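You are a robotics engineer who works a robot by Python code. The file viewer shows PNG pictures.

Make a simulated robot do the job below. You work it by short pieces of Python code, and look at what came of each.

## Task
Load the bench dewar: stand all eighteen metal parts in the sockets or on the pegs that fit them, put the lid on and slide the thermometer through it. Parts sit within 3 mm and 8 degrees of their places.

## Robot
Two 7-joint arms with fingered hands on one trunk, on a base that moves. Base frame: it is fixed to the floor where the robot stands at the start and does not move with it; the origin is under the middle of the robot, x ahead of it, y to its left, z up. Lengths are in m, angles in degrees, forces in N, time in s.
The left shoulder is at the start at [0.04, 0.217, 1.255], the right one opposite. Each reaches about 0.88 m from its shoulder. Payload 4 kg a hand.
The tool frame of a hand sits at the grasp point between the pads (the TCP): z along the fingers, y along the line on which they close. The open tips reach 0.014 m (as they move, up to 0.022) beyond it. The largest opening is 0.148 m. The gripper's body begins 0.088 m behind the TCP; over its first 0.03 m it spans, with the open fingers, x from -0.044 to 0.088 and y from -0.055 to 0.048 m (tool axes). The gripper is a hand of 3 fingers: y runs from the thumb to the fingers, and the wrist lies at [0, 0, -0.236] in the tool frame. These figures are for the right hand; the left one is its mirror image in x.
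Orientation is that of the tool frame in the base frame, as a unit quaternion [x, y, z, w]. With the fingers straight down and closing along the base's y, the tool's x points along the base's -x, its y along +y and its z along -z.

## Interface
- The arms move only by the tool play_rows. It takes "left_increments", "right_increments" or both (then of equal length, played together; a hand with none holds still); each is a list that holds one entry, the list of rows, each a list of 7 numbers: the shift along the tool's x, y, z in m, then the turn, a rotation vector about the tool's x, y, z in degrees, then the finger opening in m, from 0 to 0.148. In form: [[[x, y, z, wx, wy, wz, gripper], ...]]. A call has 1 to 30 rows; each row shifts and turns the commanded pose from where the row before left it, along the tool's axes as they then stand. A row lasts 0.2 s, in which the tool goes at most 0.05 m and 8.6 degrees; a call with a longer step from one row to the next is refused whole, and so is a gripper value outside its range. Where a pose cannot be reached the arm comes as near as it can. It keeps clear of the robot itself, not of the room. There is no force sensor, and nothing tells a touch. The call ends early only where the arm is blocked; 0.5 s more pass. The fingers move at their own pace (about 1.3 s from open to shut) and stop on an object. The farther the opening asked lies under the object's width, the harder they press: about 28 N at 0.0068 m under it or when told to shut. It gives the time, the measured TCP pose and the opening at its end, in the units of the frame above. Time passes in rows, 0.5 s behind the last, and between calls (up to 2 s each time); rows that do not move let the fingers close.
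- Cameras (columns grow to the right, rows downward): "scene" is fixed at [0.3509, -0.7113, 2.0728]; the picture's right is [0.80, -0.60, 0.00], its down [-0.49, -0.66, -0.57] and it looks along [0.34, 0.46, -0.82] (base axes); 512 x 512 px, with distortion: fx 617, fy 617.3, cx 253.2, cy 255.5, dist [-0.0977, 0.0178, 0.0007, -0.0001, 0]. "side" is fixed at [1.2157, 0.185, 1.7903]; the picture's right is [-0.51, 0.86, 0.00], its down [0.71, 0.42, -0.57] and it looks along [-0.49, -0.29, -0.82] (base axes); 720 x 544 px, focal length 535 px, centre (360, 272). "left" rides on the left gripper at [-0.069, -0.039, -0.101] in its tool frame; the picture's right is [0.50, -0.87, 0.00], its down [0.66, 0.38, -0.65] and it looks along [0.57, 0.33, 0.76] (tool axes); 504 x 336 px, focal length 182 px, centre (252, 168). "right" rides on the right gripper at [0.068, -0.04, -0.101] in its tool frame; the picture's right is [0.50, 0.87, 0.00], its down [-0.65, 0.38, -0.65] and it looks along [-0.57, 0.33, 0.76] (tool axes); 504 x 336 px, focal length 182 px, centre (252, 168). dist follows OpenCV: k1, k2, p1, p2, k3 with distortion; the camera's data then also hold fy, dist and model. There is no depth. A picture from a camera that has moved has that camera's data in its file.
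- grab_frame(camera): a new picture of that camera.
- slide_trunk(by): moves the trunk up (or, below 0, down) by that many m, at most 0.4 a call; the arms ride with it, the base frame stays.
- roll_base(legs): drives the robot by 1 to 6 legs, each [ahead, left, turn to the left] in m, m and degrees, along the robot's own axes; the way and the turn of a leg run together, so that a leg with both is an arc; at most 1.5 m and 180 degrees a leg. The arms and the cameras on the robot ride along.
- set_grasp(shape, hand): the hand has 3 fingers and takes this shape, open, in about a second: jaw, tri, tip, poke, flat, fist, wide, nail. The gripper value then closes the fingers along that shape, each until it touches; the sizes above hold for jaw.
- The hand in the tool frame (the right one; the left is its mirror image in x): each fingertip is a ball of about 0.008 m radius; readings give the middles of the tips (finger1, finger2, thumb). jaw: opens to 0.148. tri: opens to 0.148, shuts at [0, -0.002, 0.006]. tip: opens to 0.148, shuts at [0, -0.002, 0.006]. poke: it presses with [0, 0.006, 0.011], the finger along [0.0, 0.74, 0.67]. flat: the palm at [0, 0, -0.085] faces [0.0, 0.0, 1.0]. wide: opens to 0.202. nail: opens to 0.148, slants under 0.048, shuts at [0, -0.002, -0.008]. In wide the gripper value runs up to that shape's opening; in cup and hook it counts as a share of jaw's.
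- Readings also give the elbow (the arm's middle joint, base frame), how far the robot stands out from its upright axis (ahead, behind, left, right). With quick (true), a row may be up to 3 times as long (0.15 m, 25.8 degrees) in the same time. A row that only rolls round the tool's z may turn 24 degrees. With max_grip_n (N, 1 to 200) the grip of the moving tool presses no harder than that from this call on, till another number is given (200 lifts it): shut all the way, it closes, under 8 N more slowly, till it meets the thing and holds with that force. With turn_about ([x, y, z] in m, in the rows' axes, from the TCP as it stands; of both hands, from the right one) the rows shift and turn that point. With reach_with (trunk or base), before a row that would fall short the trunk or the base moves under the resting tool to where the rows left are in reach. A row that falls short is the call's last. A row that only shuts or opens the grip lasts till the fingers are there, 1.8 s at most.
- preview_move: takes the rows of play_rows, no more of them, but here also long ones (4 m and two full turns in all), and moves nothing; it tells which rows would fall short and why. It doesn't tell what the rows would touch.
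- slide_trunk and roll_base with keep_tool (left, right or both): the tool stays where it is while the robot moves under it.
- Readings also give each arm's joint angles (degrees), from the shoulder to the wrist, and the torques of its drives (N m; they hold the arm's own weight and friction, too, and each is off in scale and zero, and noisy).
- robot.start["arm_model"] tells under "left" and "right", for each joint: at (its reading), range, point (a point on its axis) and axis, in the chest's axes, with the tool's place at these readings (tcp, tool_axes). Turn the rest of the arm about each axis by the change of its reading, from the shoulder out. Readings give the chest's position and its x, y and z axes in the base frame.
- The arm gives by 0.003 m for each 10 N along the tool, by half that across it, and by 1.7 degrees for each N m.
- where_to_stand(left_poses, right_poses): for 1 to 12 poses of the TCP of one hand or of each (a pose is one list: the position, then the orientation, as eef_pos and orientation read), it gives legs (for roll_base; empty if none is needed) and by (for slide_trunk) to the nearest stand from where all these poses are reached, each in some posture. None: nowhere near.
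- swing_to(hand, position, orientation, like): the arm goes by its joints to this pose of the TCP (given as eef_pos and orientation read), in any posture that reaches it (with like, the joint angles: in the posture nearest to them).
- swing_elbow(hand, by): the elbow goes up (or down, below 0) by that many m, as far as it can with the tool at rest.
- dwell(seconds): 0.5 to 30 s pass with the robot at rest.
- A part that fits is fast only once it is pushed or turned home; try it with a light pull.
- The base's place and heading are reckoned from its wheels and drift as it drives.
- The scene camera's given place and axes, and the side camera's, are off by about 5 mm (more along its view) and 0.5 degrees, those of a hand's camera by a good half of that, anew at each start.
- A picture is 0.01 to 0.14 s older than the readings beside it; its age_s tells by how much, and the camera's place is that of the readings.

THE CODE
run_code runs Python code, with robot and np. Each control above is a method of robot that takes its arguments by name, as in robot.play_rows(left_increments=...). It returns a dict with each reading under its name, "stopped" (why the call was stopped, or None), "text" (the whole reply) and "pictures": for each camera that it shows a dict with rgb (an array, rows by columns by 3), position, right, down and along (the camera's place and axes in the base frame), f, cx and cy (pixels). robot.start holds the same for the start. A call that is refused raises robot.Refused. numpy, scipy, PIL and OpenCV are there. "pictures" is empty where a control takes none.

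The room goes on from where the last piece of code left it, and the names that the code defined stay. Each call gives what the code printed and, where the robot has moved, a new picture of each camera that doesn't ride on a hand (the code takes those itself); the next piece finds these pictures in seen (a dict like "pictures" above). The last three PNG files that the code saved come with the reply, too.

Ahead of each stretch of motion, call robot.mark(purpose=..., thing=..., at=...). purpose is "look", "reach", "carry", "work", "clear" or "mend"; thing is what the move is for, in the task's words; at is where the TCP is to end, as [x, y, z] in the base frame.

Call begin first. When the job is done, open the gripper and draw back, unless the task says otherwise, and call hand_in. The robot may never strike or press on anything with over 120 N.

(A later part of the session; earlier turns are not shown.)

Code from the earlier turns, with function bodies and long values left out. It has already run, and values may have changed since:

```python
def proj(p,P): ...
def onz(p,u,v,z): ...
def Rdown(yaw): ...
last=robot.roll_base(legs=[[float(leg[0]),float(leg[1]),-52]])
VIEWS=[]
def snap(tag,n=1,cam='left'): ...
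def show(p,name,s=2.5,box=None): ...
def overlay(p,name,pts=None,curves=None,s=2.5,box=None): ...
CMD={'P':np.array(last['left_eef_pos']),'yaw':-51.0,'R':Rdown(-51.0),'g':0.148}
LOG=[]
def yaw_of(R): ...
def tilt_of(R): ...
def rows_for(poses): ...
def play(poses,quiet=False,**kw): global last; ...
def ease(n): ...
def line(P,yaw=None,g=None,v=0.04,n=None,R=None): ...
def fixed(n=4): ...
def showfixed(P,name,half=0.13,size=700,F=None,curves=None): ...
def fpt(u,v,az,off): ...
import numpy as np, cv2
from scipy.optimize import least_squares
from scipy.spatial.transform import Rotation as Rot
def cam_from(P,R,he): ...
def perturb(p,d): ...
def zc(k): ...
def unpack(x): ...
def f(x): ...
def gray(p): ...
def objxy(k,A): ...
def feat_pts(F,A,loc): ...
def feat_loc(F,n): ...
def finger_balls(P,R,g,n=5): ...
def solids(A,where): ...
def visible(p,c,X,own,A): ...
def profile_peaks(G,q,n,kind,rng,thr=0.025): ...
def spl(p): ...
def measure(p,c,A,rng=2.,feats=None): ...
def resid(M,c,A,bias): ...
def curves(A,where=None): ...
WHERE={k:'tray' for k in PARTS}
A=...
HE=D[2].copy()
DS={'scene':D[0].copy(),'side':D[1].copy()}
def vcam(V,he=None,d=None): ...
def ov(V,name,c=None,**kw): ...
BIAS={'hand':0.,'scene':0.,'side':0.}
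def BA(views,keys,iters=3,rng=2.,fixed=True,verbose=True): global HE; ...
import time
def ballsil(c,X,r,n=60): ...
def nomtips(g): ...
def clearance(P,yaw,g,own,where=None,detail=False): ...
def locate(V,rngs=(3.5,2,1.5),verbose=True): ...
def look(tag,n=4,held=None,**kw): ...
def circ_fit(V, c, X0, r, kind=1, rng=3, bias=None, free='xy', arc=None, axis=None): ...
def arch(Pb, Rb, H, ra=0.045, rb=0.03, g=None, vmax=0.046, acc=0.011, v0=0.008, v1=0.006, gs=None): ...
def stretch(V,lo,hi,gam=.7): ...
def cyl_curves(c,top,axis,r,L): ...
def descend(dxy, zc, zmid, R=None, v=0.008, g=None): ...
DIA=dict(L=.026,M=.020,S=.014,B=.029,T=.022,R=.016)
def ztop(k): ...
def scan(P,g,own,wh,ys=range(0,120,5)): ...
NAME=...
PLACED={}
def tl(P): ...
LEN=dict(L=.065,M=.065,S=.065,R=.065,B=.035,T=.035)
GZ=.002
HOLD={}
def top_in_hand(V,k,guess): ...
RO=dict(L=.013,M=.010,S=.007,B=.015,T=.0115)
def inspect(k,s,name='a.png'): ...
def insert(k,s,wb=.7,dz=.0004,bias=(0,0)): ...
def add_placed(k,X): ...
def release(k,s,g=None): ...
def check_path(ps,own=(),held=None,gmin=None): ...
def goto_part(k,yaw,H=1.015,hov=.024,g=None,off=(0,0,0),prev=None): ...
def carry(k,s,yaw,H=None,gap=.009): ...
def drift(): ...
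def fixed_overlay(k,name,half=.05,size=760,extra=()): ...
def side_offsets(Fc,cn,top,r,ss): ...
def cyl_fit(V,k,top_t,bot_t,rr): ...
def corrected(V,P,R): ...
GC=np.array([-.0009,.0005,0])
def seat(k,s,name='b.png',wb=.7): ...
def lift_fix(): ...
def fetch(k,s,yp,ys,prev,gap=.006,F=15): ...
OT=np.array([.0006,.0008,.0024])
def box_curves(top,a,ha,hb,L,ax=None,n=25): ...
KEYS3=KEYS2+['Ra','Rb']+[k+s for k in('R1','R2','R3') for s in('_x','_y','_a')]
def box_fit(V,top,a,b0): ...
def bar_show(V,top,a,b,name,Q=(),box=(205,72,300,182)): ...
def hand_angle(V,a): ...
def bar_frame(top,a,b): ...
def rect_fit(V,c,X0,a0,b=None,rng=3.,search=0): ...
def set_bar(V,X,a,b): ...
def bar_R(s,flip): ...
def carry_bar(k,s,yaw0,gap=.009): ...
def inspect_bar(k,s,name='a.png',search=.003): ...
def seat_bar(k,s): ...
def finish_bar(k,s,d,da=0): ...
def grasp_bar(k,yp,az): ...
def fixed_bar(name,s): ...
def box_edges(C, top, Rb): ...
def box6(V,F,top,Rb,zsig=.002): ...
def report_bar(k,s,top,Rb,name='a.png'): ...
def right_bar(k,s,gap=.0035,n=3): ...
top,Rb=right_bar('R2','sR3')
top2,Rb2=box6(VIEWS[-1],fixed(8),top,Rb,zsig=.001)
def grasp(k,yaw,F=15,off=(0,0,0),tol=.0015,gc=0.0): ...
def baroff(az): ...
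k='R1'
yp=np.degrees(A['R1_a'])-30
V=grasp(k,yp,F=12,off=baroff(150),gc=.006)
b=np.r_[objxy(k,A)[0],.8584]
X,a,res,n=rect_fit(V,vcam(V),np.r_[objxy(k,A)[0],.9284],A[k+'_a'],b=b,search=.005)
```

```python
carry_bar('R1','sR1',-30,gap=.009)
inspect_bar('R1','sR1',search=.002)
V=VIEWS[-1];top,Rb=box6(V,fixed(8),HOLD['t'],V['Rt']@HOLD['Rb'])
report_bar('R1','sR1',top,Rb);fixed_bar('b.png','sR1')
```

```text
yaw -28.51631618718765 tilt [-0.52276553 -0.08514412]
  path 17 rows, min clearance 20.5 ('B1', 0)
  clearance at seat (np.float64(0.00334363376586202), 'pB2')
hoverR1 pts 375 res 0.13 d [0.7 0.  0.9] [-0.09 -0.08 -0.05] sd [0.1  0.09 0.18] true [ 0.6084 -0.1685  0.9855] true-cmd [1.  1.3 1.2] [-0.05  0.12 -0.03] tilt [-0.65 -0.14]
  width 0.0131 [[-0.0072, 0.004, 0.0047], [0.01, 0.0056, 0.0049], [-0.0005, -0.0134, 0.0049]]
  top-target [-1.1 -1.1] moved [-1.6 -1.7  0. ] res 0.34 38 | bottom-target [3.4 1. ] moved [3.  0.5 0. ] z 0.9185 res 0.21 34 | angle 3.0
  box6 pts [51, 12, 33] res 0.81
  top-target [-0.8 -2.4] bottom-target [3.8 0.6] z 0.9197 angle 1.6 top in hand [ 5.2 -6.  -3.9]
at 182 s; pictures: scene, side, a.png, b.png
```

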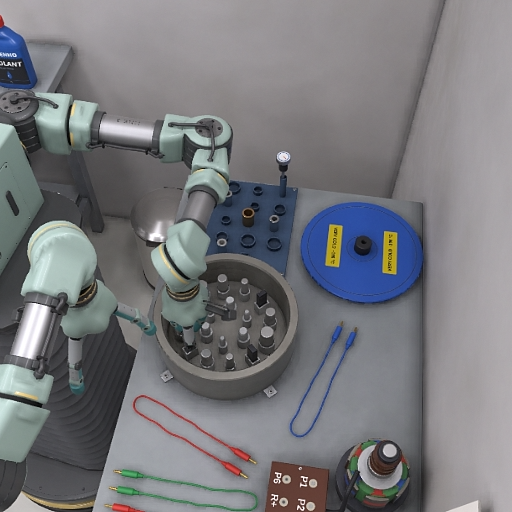

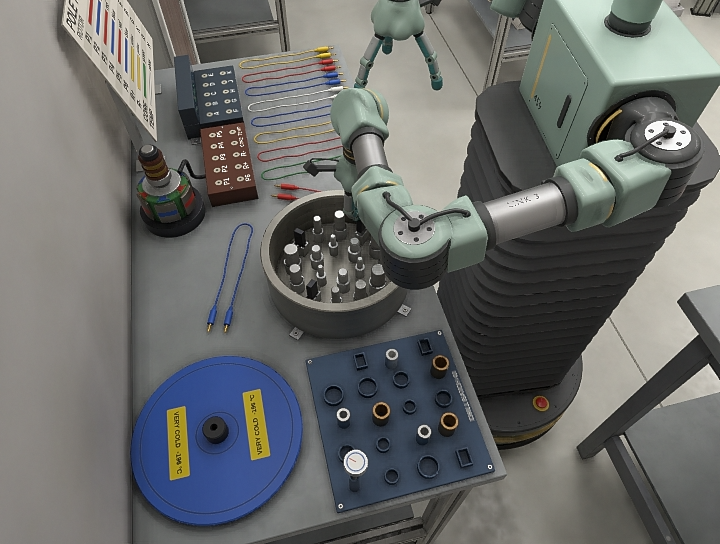

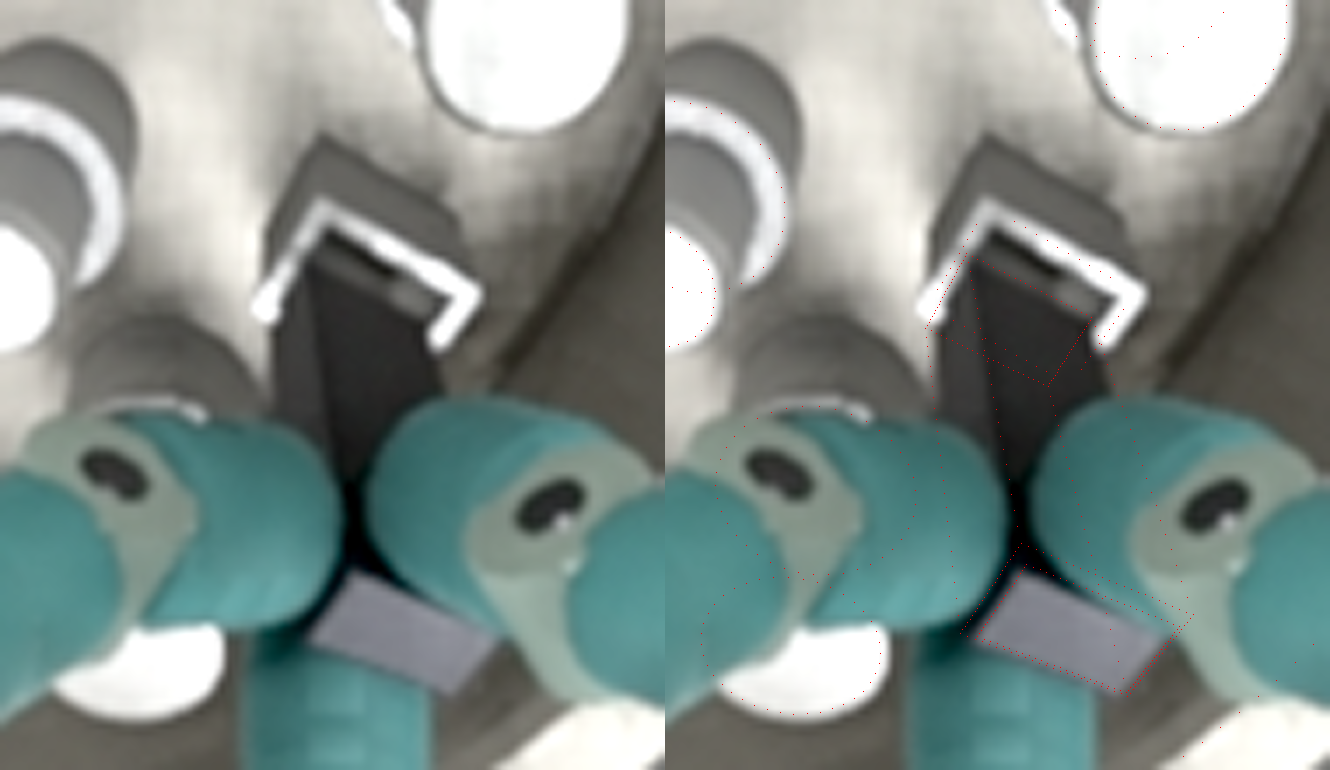

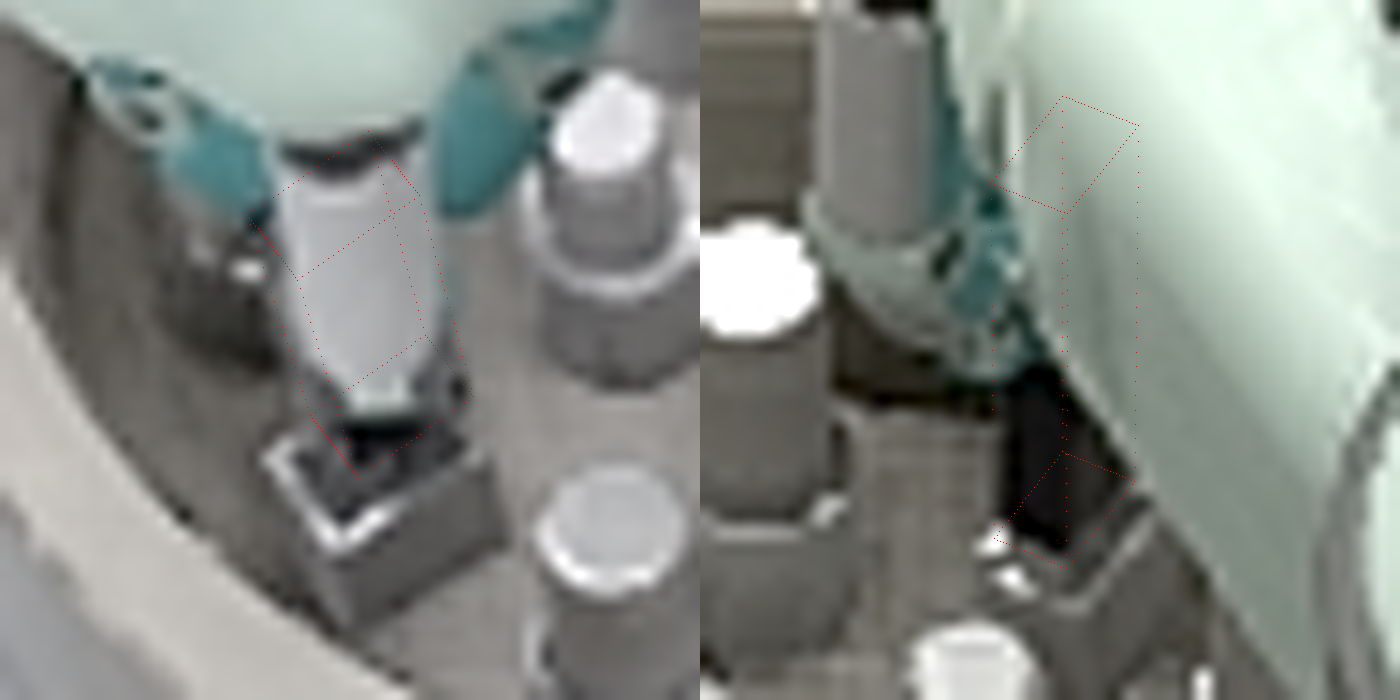

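```python
V=look('hoverR1b',n=8,held=(.018,.07));c=vcam(V)
px=np.array([(353,568),(307,640),(455,695),(500,637),(312,257),(424,322)]);px=(px+.5)/7-.5+[205,72]
loc=np.array([(.0088,-.0048,0),(.0088,.0048,0),(-.0088,.0048,0),(-.0088,-.0048,0),(.010,-.006,-.0688),(-.010,-.006,-.0688)])
t0=np.r_[objxy('sR1',A)[0],.9878];latn=np.array([.5,.866,0])
def f(x):
    t=t0+x[:3];h=V['Rt'].T@(t-V['Pt'])
    return np.r_[(proj(c,t+loc@Rot.from_rotvec(x[3:]).as_matrix().T)-px).ravel()/.5,(h[2]+.0025)/.0015,(h@latn-.0002)/.0005]
r=least_squares(f,np.zeros(6),x_scale=.001);print(r.x*1e3,r.fun.round(1))
top,Rb=t0+r.x[:3],Rot.from_rotvec(r.x[3:]).as_matrix()
report_bar('R1','sR1',top,Rb,'c.png')
top,Rb=box6(V,{},top,Rb,zsig=.0002)
report_bar('R1','sR1',top,Rb);fixed_bar('b.png','sR1')
```

```text
hoverR1b pts 366 res 0.13 d [0.7 0.  0.9] [-0.08 -0.07 -0.05] sd [0.1  0.09 0.18] true [ 0.6084 -0.1685  0.9855] true-cmd [1.  1.3 1.3] [-0.05  0.13 -0.03] tilt [-0.66 -0.14]
[ -1.67343502   0.25792255  -0.74567592  21.39573713 -57.54801241
  15.6294487 ] [ 0.7  0.9 -0.2 -0.3 -1.4  0.3  0.6 -0.8 -1.3  0.1  1.5  0.1  0.7 -0.3]
  top-target [-1.7  0.3] bottom-target [2.3 1.8] z 0.9172 angle 0.5 top in hand [ 7.2 -4.1 -1.4]
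  box6 pts [52] res 0.6
  top-target [-2.7  0.8] bottom-target [2.8 2.1] z 0.9154 angle 2.4 top in hand [ 8.3 -4.1  0.5]
at 182 s; pictures: c.png, a.png, b.png
```

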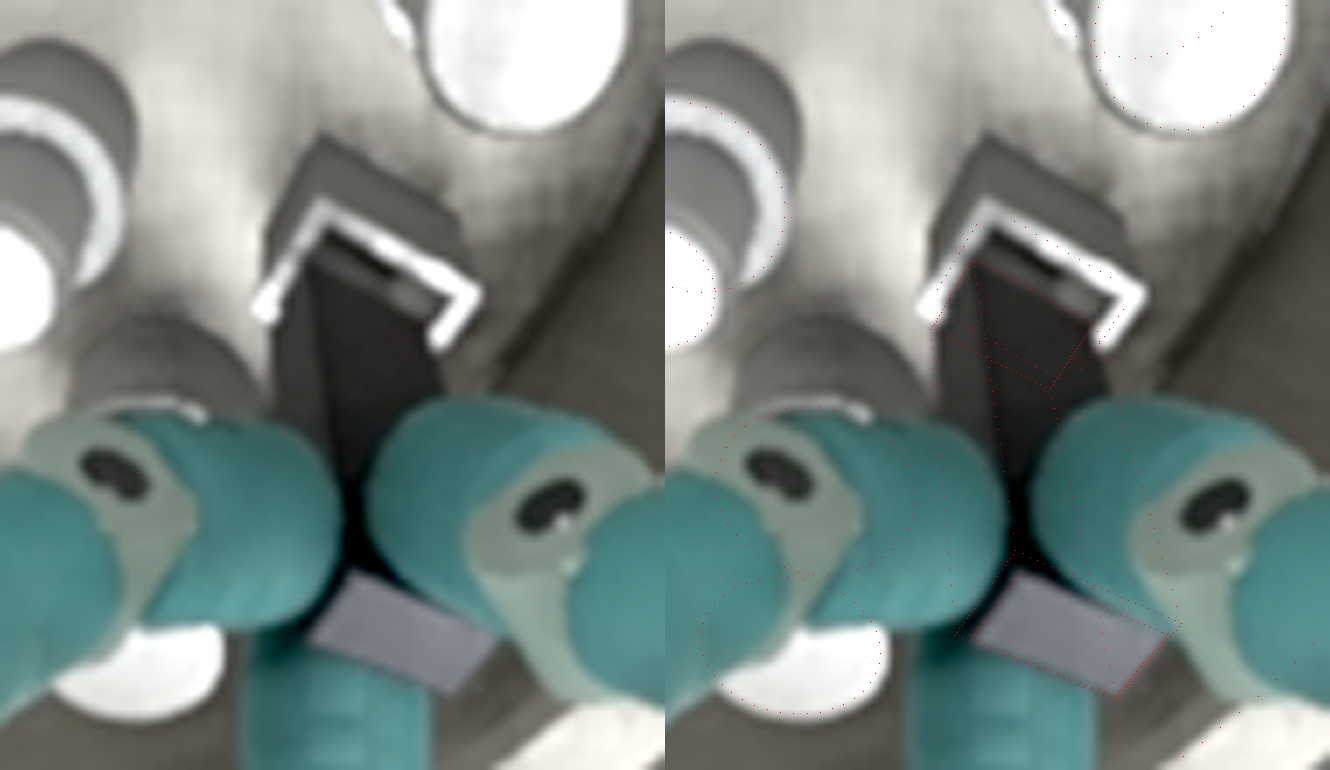

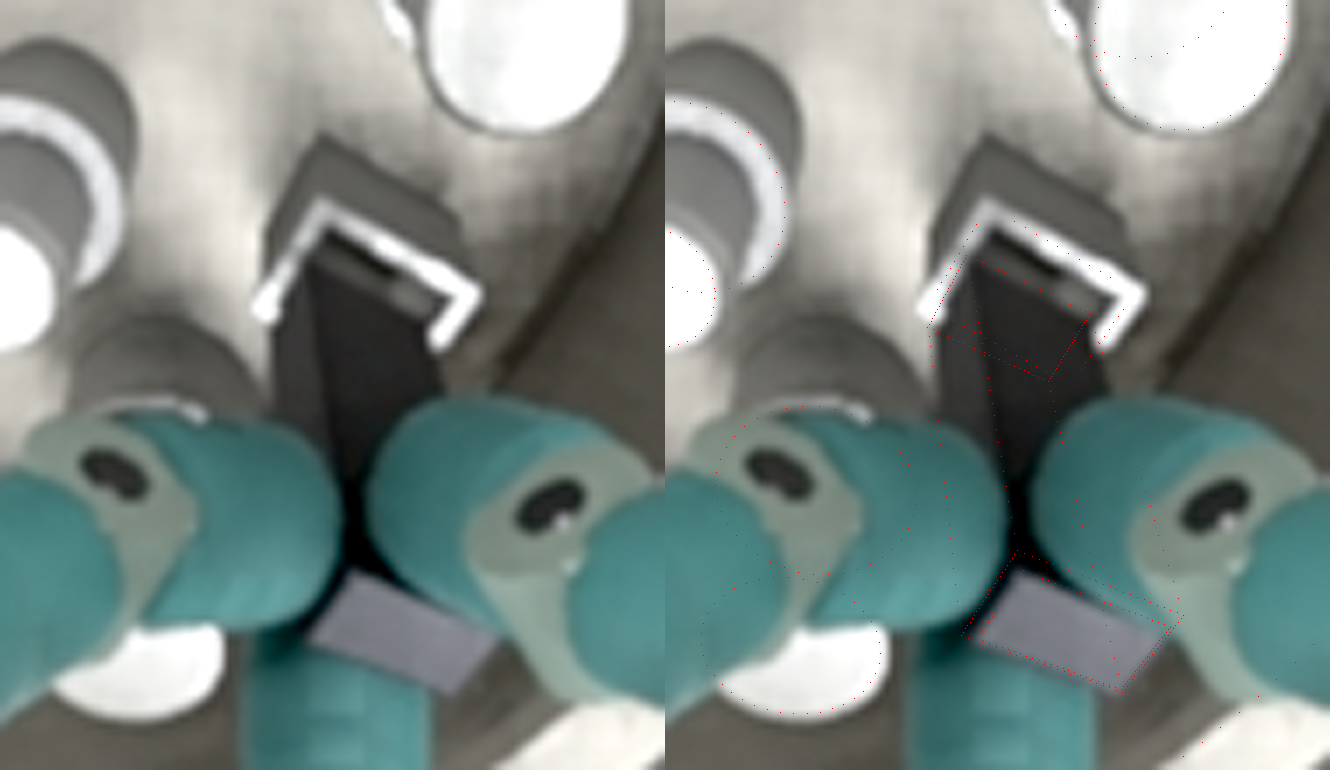

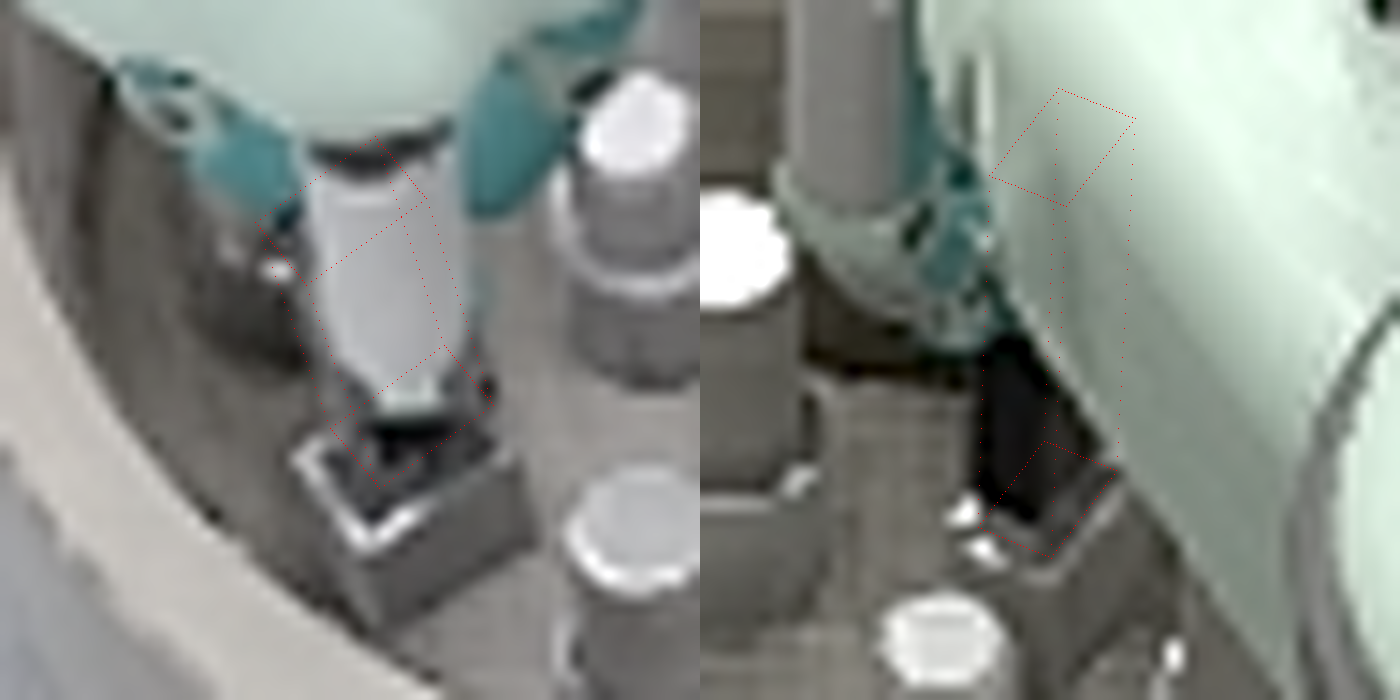

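```python
so,sa=objxy('sR1',A)
top=np.r_[so+[-.0013,-.0001],.9884];b=np.r_[so+[.0034,.0010],.9186]
set_bar(V,top,sa+np.pi+np.radians(1.4),b)
top,Rb=right_bar('R1','sR1',gap=.004)
report_bar('R1','sR1',top,Rb);fixed_bar('b.png','sR1')
print(clearance(VIEWS[-1]['Pt']-[0,0,.034],CMD['yaw'],.021,['R1']))
```

```text
rimR1 pts 356 res 0.11 d [ 1.2 -1.9 -1.1] [-0.17  0.04 -0.07] sd [0.1  0.08 0.17] true [ 0.6107 -0.1684  0.9823] true-cmd [2.  1.2 2.5] [-0.09  0.14  0.24] tilt [-4.53 -0.99]
  predicted top [1.2 0.1] bottom [1.2 0.1] [[-0.0072, 0.004, 0.0047], [0.01, 0.0056, 0.0049], [-0.0005, -0.0134, 0.0049]]
  top-target [1.2 0.1] bottom-target [1.2 0.1] z 0.9156 angle 0.3 top in hand [ 6.7 -4.3 -2.8]
(np.float64(0.0037606526343514288), 'pB2')
at 183 s; pictures: scene, side, a.png, b.png
```

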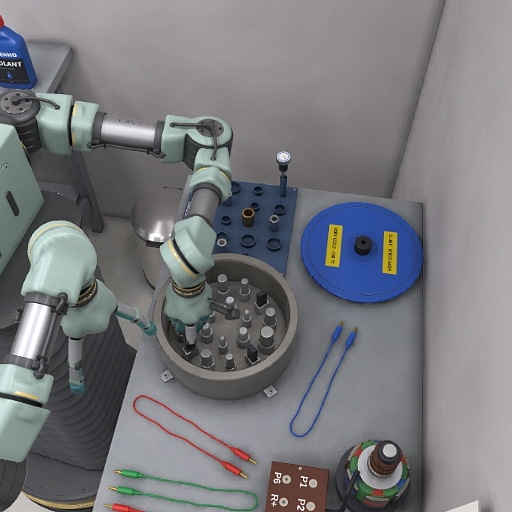

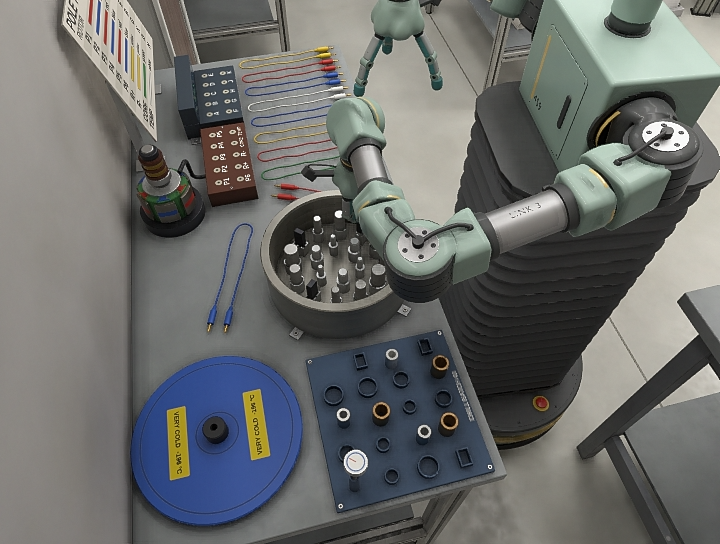

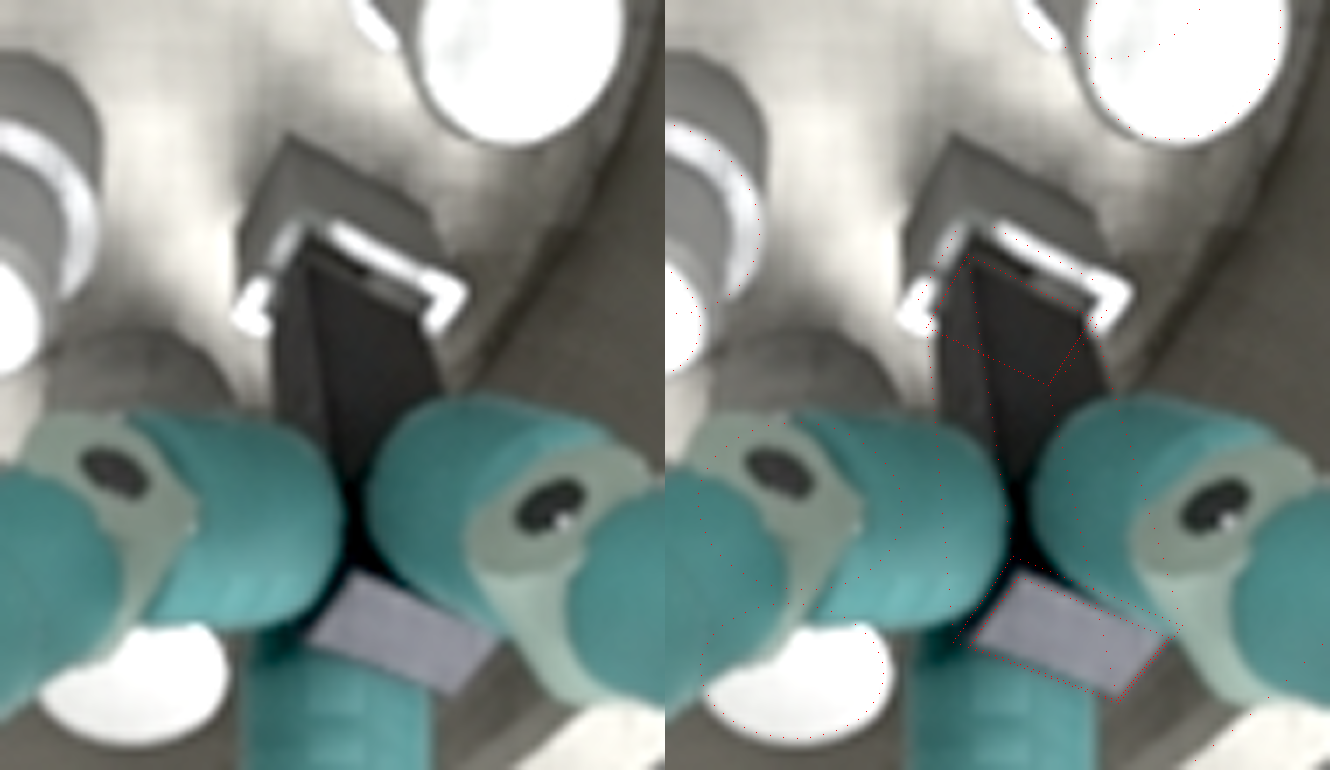

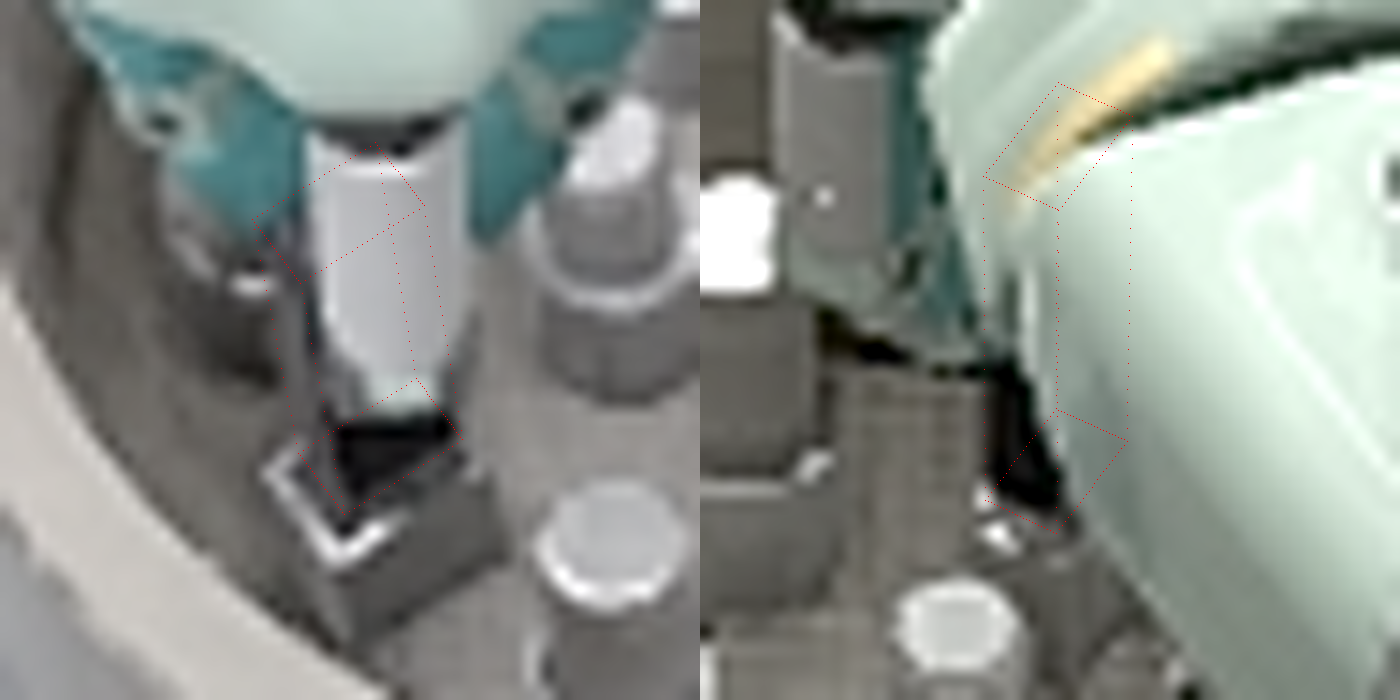

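```python
finish_bar('R1','sR1',np.array([-.0006,0.]),da=0)
wh=dict(WHERE);DIA.update(B=.030,T=.023)
for k,s in[('T1','pT2'),('B1','pB2'),('B3','pB3'),('T3','pT3'),('T2','pT1'),('B2','pB1')]:
    a=scan(np.r_[objxy(k,A)[0],ztop(k)-.002],DIA[k[0]]+.011,[k],wh)
    b=scan(np.r_[objxy(s,A)[0],.9485],DIA[k[0]]+.0045,[k,s],wh)
    print(k,' '.join('%d:%d'%(y,round(d*1e3)) for y,d,_ in a),max(a,key=lambda t:t[1])[::2])
    print('   ',s,' '.join('%d:%d'%(y,round(d*1e3)) for y,d,_ in b),max(b,key=lambda t:t[1])[::2])
    wh[k]=s
```

```text
inR1 pts 353 res 0.15 d [0.9 0.4 0.2] [-0.31 -0.05  0.03] sd [0.05 0.07 0.12] true [ 0.6094 -0.169   0.9469] true-cmd [1.3 0.7 2.6] [-0.33  0.18  0.23] tilt [-4.57 -1.22]
  in: top-target [-0.  -1.3] z 0.9503 moved in hand [ 0.1 -0.9  0. ] res 0.26 38 angle 0.7
relR1 pts 327 res 0.14 d [0.8 0.5 0.3] [-0.35 -0.04  0.01] sd [0.05 0.07 0.12] true [ 0.6095 -0.1688  0.9469] true-cmd [1.5 0.9 2.6] [-0.37  0.2   0.22] tilt [-4.58 -1.26]
RELEASED R1 [-0.8 -0.4] res 0.26 40 angle 0.7 [[-0.0156, 0.0093, 0.0055], [0.0163, 0.0089, 0.005], [-0.0005, -0.0178, 0.0059]]
T1 0:21 5:24 10:28 15:32 20:36 25:40 30:42 35:38 40:34 45:29 50:26 55:22 60:19 65:16 70:14 75:12 80:11 85:10 90:10 95:11 100:12 105:13 110:15 115:18 (30, 'wall')
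    pT2 0:4 5:6 10:9 15:9 20:7 25:4 30:2 35:1 40:-1 45:-1 50:-1 55:0 60:1 65:3 70:4 75:4 80:4 85:4 90:4 95:2 100:1 105:1 110:1 115:3 (15, 'M2')
B1 0:40 5:40 10:40 15:41 20:43 25:45 30:47 35:50 40:54 45:57 50:60 55:64 60:68 65:70 70:67 75:63 80:59 85:56 90:53 95:49 100:47 105:44 110:42 115:41 (65, 'B2')
    pB2 0:-4 5:-6 10:-7 15:-8 20:-7 25:-6 30:-4 35:-4 40:-5 45:-5 50:-5 55:-4 60:-2 65:0 70:3 75:5 80:2 85:0 90:-2 95:-4 100:-5 105:-5 110:-5 115:-5 (75, 'L3')
B3 0:22 5:18 10:15 15:12 20:9 25:7 30:6 35:5 40:5 45:6 50:7 55:9 60:12 65:14 70:18 75:19 80:21 85:23 90:26 95:29 100:32 105:32 110:28 115:25 (100, 'T2')
    pB3 0:-4 5:-6 10:-7 15:-8 20:-7 25:-6 30:-4 35:-5 40:-5 45:-5 50:-5 55:-4 60:-3 65:-1 70:2 75:5 80:3 85:1 90:-2 95:-3 100:-4 105:-5 110:-5 115:-4 (75, 'L1')
T3 0:28 5:26 10:25 15:25 20:26 25:27 30:30 35:32 40:25 45:18 50:12 55:6 60:1 65:-3 70:-5 75:-6 80:-4 85:0 90:4 95:10 100:16 105:23 110:30 115:30 (35, 'thermo')
    pT3 0:0 5:2 10:4 15:7 20:7 25:4 30:2 35:1 40:-1 45:-1 50:-2 55:-4 60:-5 65:-6 70:-7 75:-8 80:-7 85:-7 90:-5 95:-4 100:-3 105:-3 110:-2 115:-1 (15, 'R2')
T2 0:-9 5:-7 10:-6 15:-4 20:-1 25:2 30:5 35:7 40:10 45:13 50:16 55:17 60:14 65:12 70:9 75:6 80:3 85:0 90:-3 95:-5 100:-7 105:-8 110:-9 115:-9 (55, 'B2')
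    pT1 0:4 5:6 10:9 15:6 20:4 25:1 30:-1 35:-2 40:-3 45:-3 50:-3 55:-4 60:-5 65:-6 70:-7 75:-8 80:-7 85:-7 90:-5 95:-4 100:-2 105:0 110:1 115:3 (10, 'L2')
B2 0:70 5:70 10:71 15:73 20:76 25:80 30:84 35:89 40:95 45:101 50:101 55:100 60:99 65:99 70:100 75:101 80:103 85:105 90:108 95:111 100:115 105:119 110:123 115:126 (115, 'thermo')
    pB1 0:-4 5:-6 10:-7 15:-8 20:-7 25:-6 30:-4 35:-3 40:-3 45:-4 50:-3 55:-2 60:0 65:2 70:5 75:8 80:8 85:5 90:3 95:1 100:-1 105:-1 110:-1 115:-2 (80, 'S3')
at 186 s; pictures: scene, side, b.png
```

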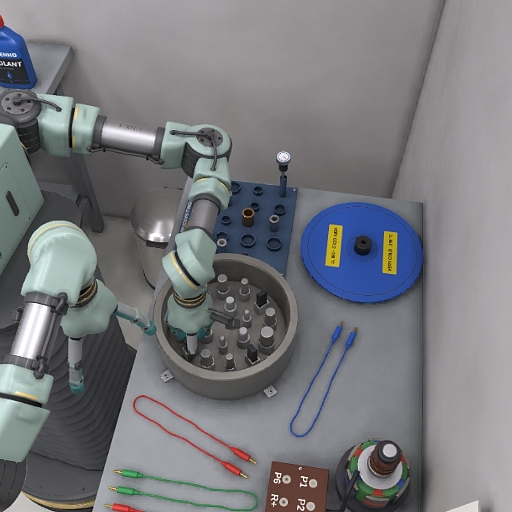

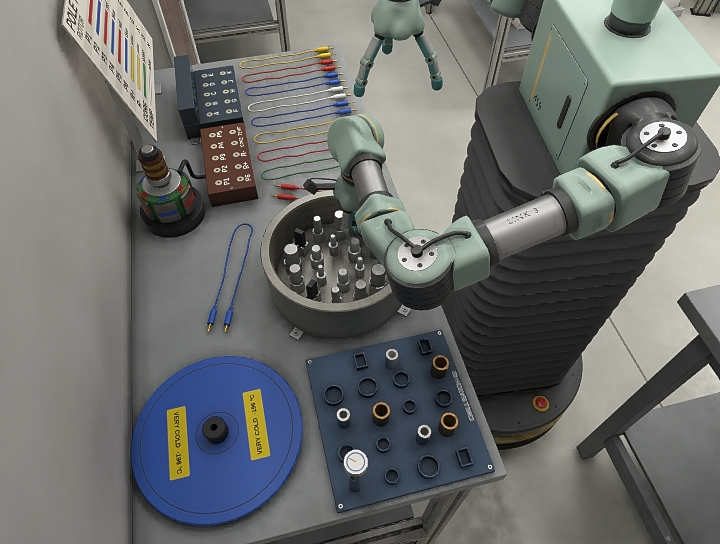

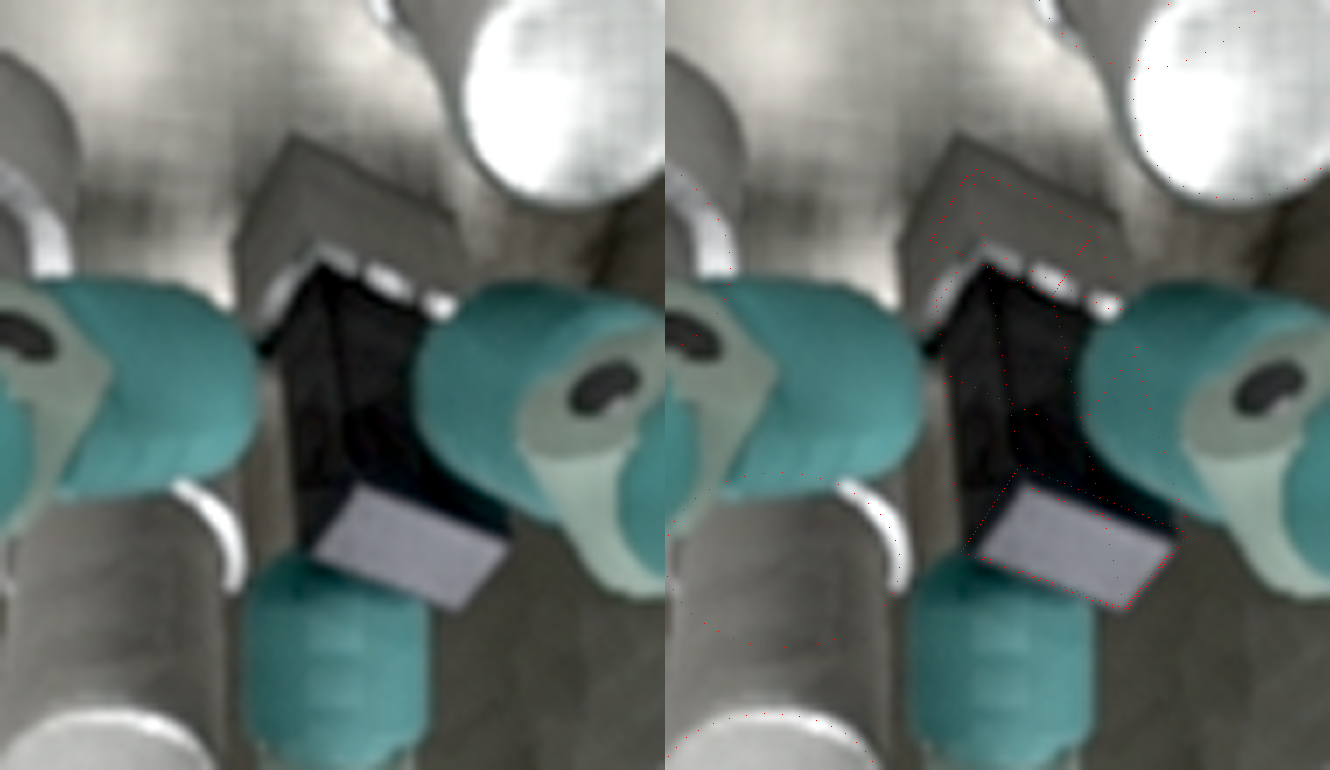

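```python
BV=[W for W in VIEWS if W['tag'] in('start','mid','aboveL3b','overL2','overL1','overM1','overS3','overM3','overR3','overR1','hoverL3','hoverL2','hoverL1','hoverM1','hoverM2','hoverS1','hoverS2','hoverS3','hoverM3','hoverR3','hoverR2b','hoverR1b','inR3','inR2','inR1','inS2','inS1','inM3')]
KEYS4=KEYS3+['z_in']+['in'+k+s for k in PLACED if k[0]!='R' for s in('_x','_y')]
t=time.time();sdv=BA(BV,KEYS4,iters=2,rng=2,verbose=False);print(time.time()-t)
print(HE,{k:round(float(A[k])*1e3,2) for k in KEYS4 if k[:2] in('z_','de','ri')})
for k in PLACED:
    if k[0]!='R':print(k,((objxy('in'+k,A)[0]-objxy(WHERE[k],A)[0])*1e3).round(1),round(sdv['in'+k+'_x']*1e3,2))
RO.update(B=.015,T=.0115)
def fetch(k,s,yp,ys,prev,gap=.006,F=12):
    goto_part(k,yp,prev=prev)
    V=grasp(k,yp,F=F);lift_fix();HOLD['top'],X=top_in_hand(V,k,HOLD['top'])
    carry(k,s,ys,gap=gap)
    inspect(k,s)
fetch('B1','pB2',-40,-45,'R1')
```

```text
29.017545461654663
[ 0.00149595  0.0012571  -0.00061184  0.00302584 -0.00072532  0.00598426] {'dew_x': 694.45, 'dew_y': -168.34, 'dew_a': 4.59, 'ring_s': 92.97, 'ring_p': 45.97, 'z_rod': 927.95, 'z_bush': 898.32, 'z_sock': 910.38, 'z_peg': 938.58, 'z_rim': 964.5, 'rim_i': 133.02, 'z_sh': 910.52, 'z_in': 950.03}
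L3 [-0.2 -0.3] 0.31
L2 [-0.8 -0.2] 0.27
L1 [-0.7  0.1] 0.31
M1 [-0.2  0.6] 0.28
M2 [-0.2 -0.3] 0.34
S1 [-0.6 -0.2] 0.31
S2 [-0.7  0.5] 0.38
S3 [0.2 0. ] 0.33
M3 [-0.4 -0.3] 0.32
  path 17 rows, min clearance 5.7 ('pB2', 0)
overB1 pts 108 res 0.26 d [-0.5 -0.3 -0.4] [ 0.    0.01 -0.03] sd [0.17 0.12 0.33] true [0.7809 0.1087 0.9227] true-cmd [1.3 0.2 2.7] [ 0.04  0.12 -0.02] tilt [-0.12  0.04]
top seen - model [-4.3  2.2  0. ] (0.025643719533330105, 5)
Traceback (most recent call last):
  File "code56", line 14, in <module>
    fetch('B1','pB2',-40,-45,'R1')
    ~~~~~^^^^^^^^^^^^^^^^^^^^^^^^^
  File "code56", line 11, in fetch
    V=grasp(k,yp,F=F);lift_fix();HOLD['top'],X=top_in_hand(V,k,HOLD['top'])
  File "code51", line 6, in grasp
    assert np.linalg.norm(X[0]-top)<.002;top=X[0]
           ^^^^^^^^^^^^^^^^^^^^^^^^^^^^^
AssertionError
at 190 s; pictures: scene, side
```

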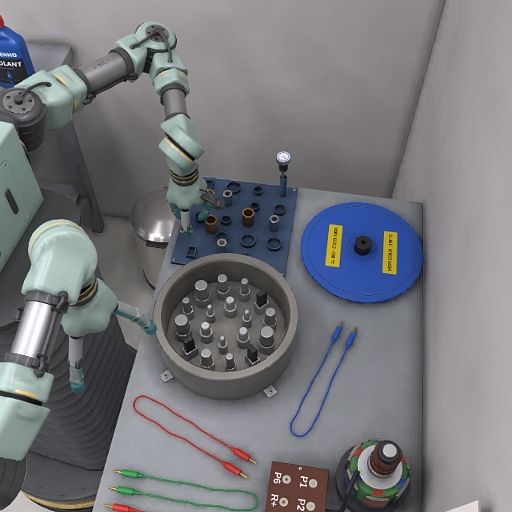

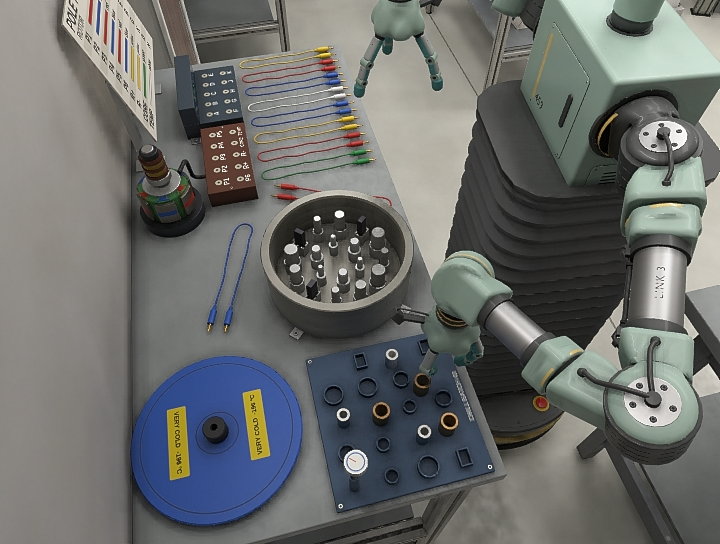

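```python
print(last['text'])
V=VIEWS[-1];ov(V,'a.png',s=3,box=(20,0,480,280))
F=showfixed(np.array([.80,.10,.91]),'b.png',half=.1)
for l in LOG[-3:]:print(l[0].round(4),l[2],l[4])
```

```text
clock: 190.4
left_eef_pos: [0.7814, 0.109, 0.9231]
left_orientation: [0.342, 0.94, 0.0, -0.001]
left_grip_width: 0.0429
left_shape: jaw
left_fingertips: [[-0.0243, 0.0144, 0.006], [0.0251, 0.0137, 0.0049], [0.0, -0.0277, 0.0059]]
left_joint angles: [73.1, 70.2, -92.4, 133.0, -136.2, 96.6, -44.0]
left_joint torques: [8.92, 3.63, 4.32, 1.53, -0.1, -0.17, -0.31]
left_elbow: [0.8665, 0.3696, 1.2142]
right_eef_pos: [0.4361, -0.1972, 1.1847]
right_orientation: [0.431, 0.902, 0.001, -0.001]
right_grip_width: 0.1482
right_shape: jaw
right_fingertips: [[0.0701, 0.0409, 0.0058], [-0.0715, 0.0411, 0.0061], [0.0007, -0.0821, 0.0056]]
right_joint angles: [103.7, 36.8, -72.1, 125.4, -113.2, 131.3, 135.6]
right_joint torques: [13.09, -0.68, 5.58, -2.06, 0.04, 0.07, -0.05]
right_elbow: [0.2151, -0.3559, 1.3426]
left joints allow a turn about the tool's z of: [140.0, -240.0]
trunk travel left (down, up): [-0.426, 0.08]
robot x, y, heading: [0.3242, 0.1717, -51.1]
stands out: [0.437, 0.276, 0.616, 0.483]
chest position: [0.329, 0.1656, 1.2592]
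chest axes: [[0.6291, -0.7773, -0.0037], [0.7773, 0.6291, -0.0008], [0.0029, -0.0024, 1.0]]
[ 0.6081 -0.1697  0.9443] [ 0.6085 -0.1694  0.9467] [77.2, 17.9, -86.3, 103.0, -133.8, 107.3, -18.4]
[ 0.6081 -0.1697  0.9443] [ 0.6087 -0.1693  0.9466] [77.2, 18.0, -86.3, 103.0, -133.8, 107.2, -18.4]
[0.7797 0.1084 0.9199] [0.7814 0.109  0.9231] [73.1, 70.2, -92.4, 133.0, -136.2, 96.6, -44.0]
at 190 s; pictures: a.png, b.png
```

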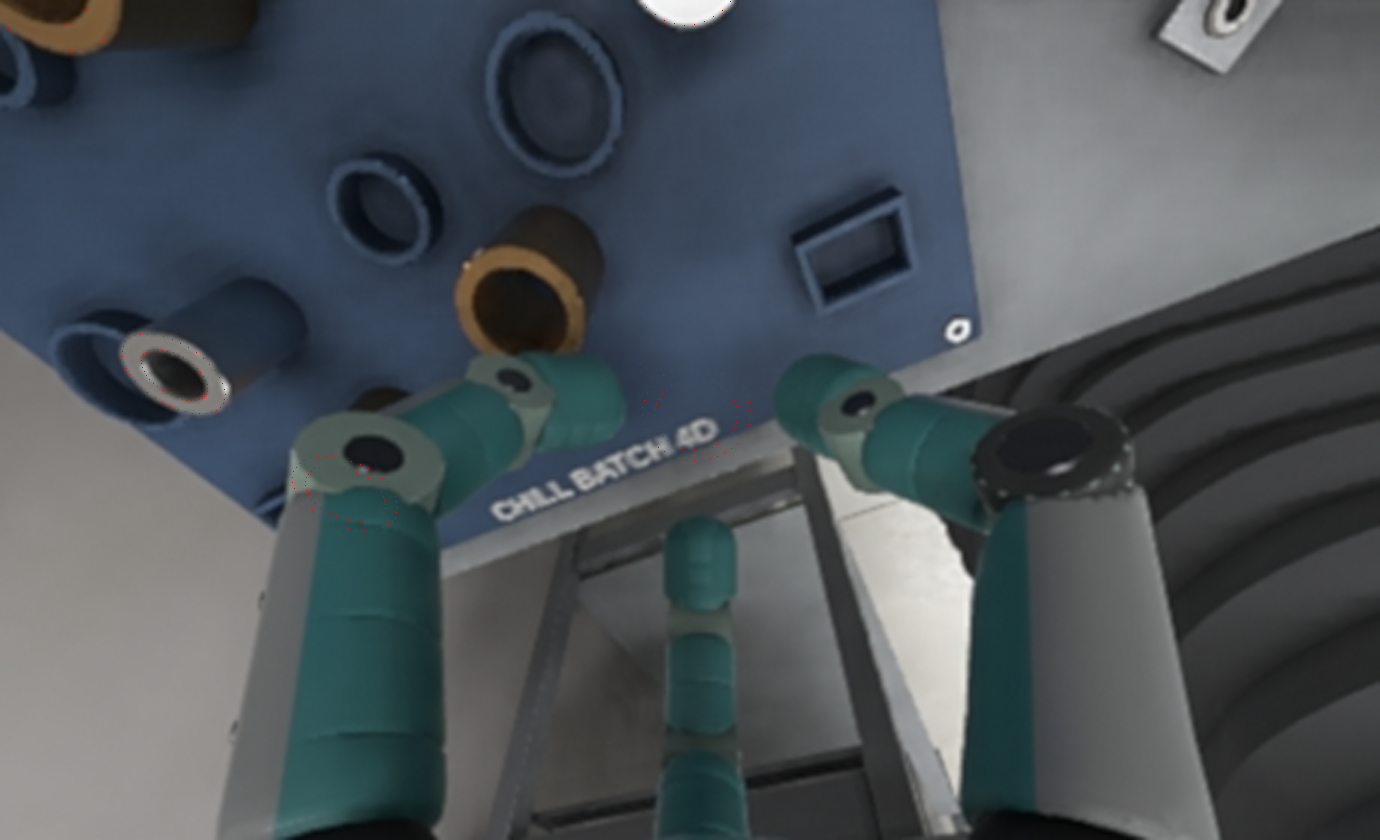

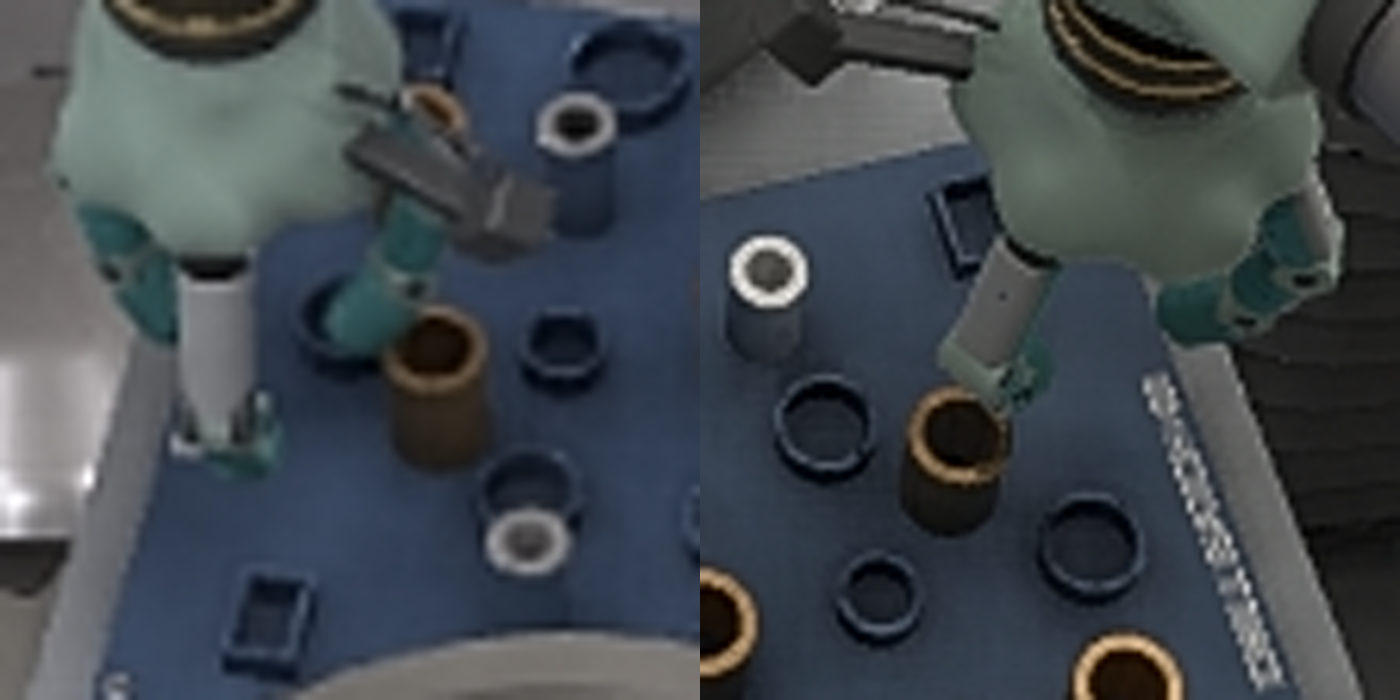

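```python
V=look('overB1b',n=6,skip=['B1']);c=vcam(V)
X=onz(c,520/3+20-.33,302/3-.33,A['z_bush']);X=circ_fit(V,c,X,A['rB']);print(X)
F=fixed(6)
for k in('B1','B2','B3','T1','T2','T3'):
    X0=X[0] if k=='B1' else np.r_[objxy(k,A)[0],A['z_bush']]
    print(k,[(cn,((circ_fit(F[cn],perturb(F[cn],DS[cn]),X0,A['r'+k[0]],bias=BIAS[cn],rng=2)[0]-X0)*1e3).round(1)) for cn in F])
print('moved by',X[0][:2]-objxy('B1',A)[0])
for W in VIEWS:
    if W['where']['B1']=='tray':W['skip']=list(W.get('skip',[]))+['B1']
A['B1_x'],A['B1_y']=X[0][:2]
print([(y,round(d*1e3),w) for y,d,w in scan(np.r_[X[0][:2],.896],.041,['B1'],WHERE,ys=range(-70,0,5))])
```

```text
overB1b pts 91 res 0.26 d [-0.4 -0.3 -0.3] [ 0.    0.09 -0.04] sd [0.2  0.12 0.52] true [0.781  0.1087 0.9228] true-cmd [1.3 0.3 2.9] [ 0.04  0.2  -0.03] tilt [-0.2   0.04]
(array([0.82938647, 0.09654439, 0.89831758]), 0.16598143039998325, 36)
B1 [('scene', array([0.1, 0.1, 0. ])), ('side', array([0.1, 0.8, 0. ]))]
B2 [('scene', array([ 0.3, -0.1,  0. ])), ('side', array([0.1, 0.1, 0. ]))]
B3 [('scene', array([0.3, 0. , 0. ])), ('side', array([0.1, 0.2, 0. ]))]
T1 [('scene', array([0. , 0.2, 0. ])), ('side', array([0.1, 0. , 0. ]))]
T2 [('scene', array([0. , 0.1, 0. ])), ('side', array([0., 0., 0.]))]
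T3 [('scene', array([0.2, 0.1, 0. ])), ('side', array([-0.,  0.,  0.]))]
moved by [ 0.04811392 -0.01250244]
[(-70, 23, 'B2'), (-65, 25, 'B2'), (-60, 27, 'B3'), (-55, 26, 'B3'), (-50, 26, 'B3'), (-45, 24, 'T1'), (-40, 21, 'T1'), (-35, 18, 'T1'), (-30, 15, 'T1'), (-25, 13, 'T1'), (-20, 12, 'T1'), (-15, 11, 'T1'), (-10, 11, 'T1'), (-5, 12, 'T1')]
at 190 s; pictures: none, as the robot has not moved
```

```python
k='B1';R=Rdown(-45);P=np.r_[objxy(k,A)[0],ztop(k)]-R@GC
robot.mark(purpose="reach",thing=NAME['B'],at=tl(P-[0,0,GZ]))
ps=line(P+[0,0,.024]-OT,R=R,n=5);ps=[(p+[0,0,.004*np.sin(np.pi*(i+1)/5)],r_,g_) for i,(p,r_,g_) in enumerate(ps)]
assert check_path(ps)>.005
play(ps,quiet=True);look('overB1c')
V=grasp(k,-45,F=12);lift_fix();HOLD['top'],X=top_in_hand(V,k,HOLD['top'])
ov(V,'c.png',s=5,box=(160,70,350,220))
carry(k,'pB2',-45,gap=.006)
inspect(k,'pB2')
```

```text
path 5 rows, min clearance 7.7 ('B1', 0)
overB1c pts 346 res 0.23 d [ 0.2 -0.9  0.3] [-0.02  0.02  0.07] sd [0.08 0.05 0.1 ] true [0.8301 0.0966 0.9219] true-cmd [2.3 0.5 2. ] [0.06 0.23 0.25] tilt [-0.23  0.06]
top seen - model [0.2 0.1 0. ] (0.18436392626001513, 48)
atB1 pts 331 res 0.27 d [-1.2 -1.   0.1] [0.1  0.05 0.02] sd [0.04 0.03 0.1 ] true [0.8281 0.0957 0.8962] true-cmd [ 0.7 -0.5  2.1] [-0.16  0.09 -0.08] tilt [ 0.07 -0.2 ]
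  grasp error mm [-0.5 -1.2 -0.1]
closedB1 pts 235 res 0.26 d [-1.1 -0.9  0.4] [0.07 0.5  0.09] sd [0.05 0.03 0.13] true [0.8285 0.0957 0.8962] true-cmd [ 1.1 -0.6  2.1] [-0.23  0.43 -0.01] tilt [-0.27 -0.27]
  width 0.0278 top in hand [ 1.2  1.4 -2.2] bottom [-0.1  1.7 37.8] tips [[-0.0169, 0.0101, 0.0047], [0.0196, 0.0102, 0.005], [-0.0001, -0.0192, 0.0048]]
  lift 1.2
  path 17 rows, min clearance 20.4 ('L3', 16)
hoverB1 pts 444 res 0.13 d [ 0.   0.1 -0.9] [ 0.05 -0.02 -0.03] sd [0.07 0.06 0.11] true [ 0.6501 -0.1594  0.981 ] true-cmd [ 1.4 -1.   1.9] [ 0.26 -0.11 -0.2 ] tilt [0.11 0.26]
  width 0.0277
  top in hand [ 0.5  1.  -3.3] res 0.35 | top-target [ 0.5 -1.7] bottom-target [-0.2 -0.8] z 0.9443 res 0.21 23 | prior bottom [ 1.5 -1.4]
at 199 s; pictures: scene, side, c.png, a.png
```

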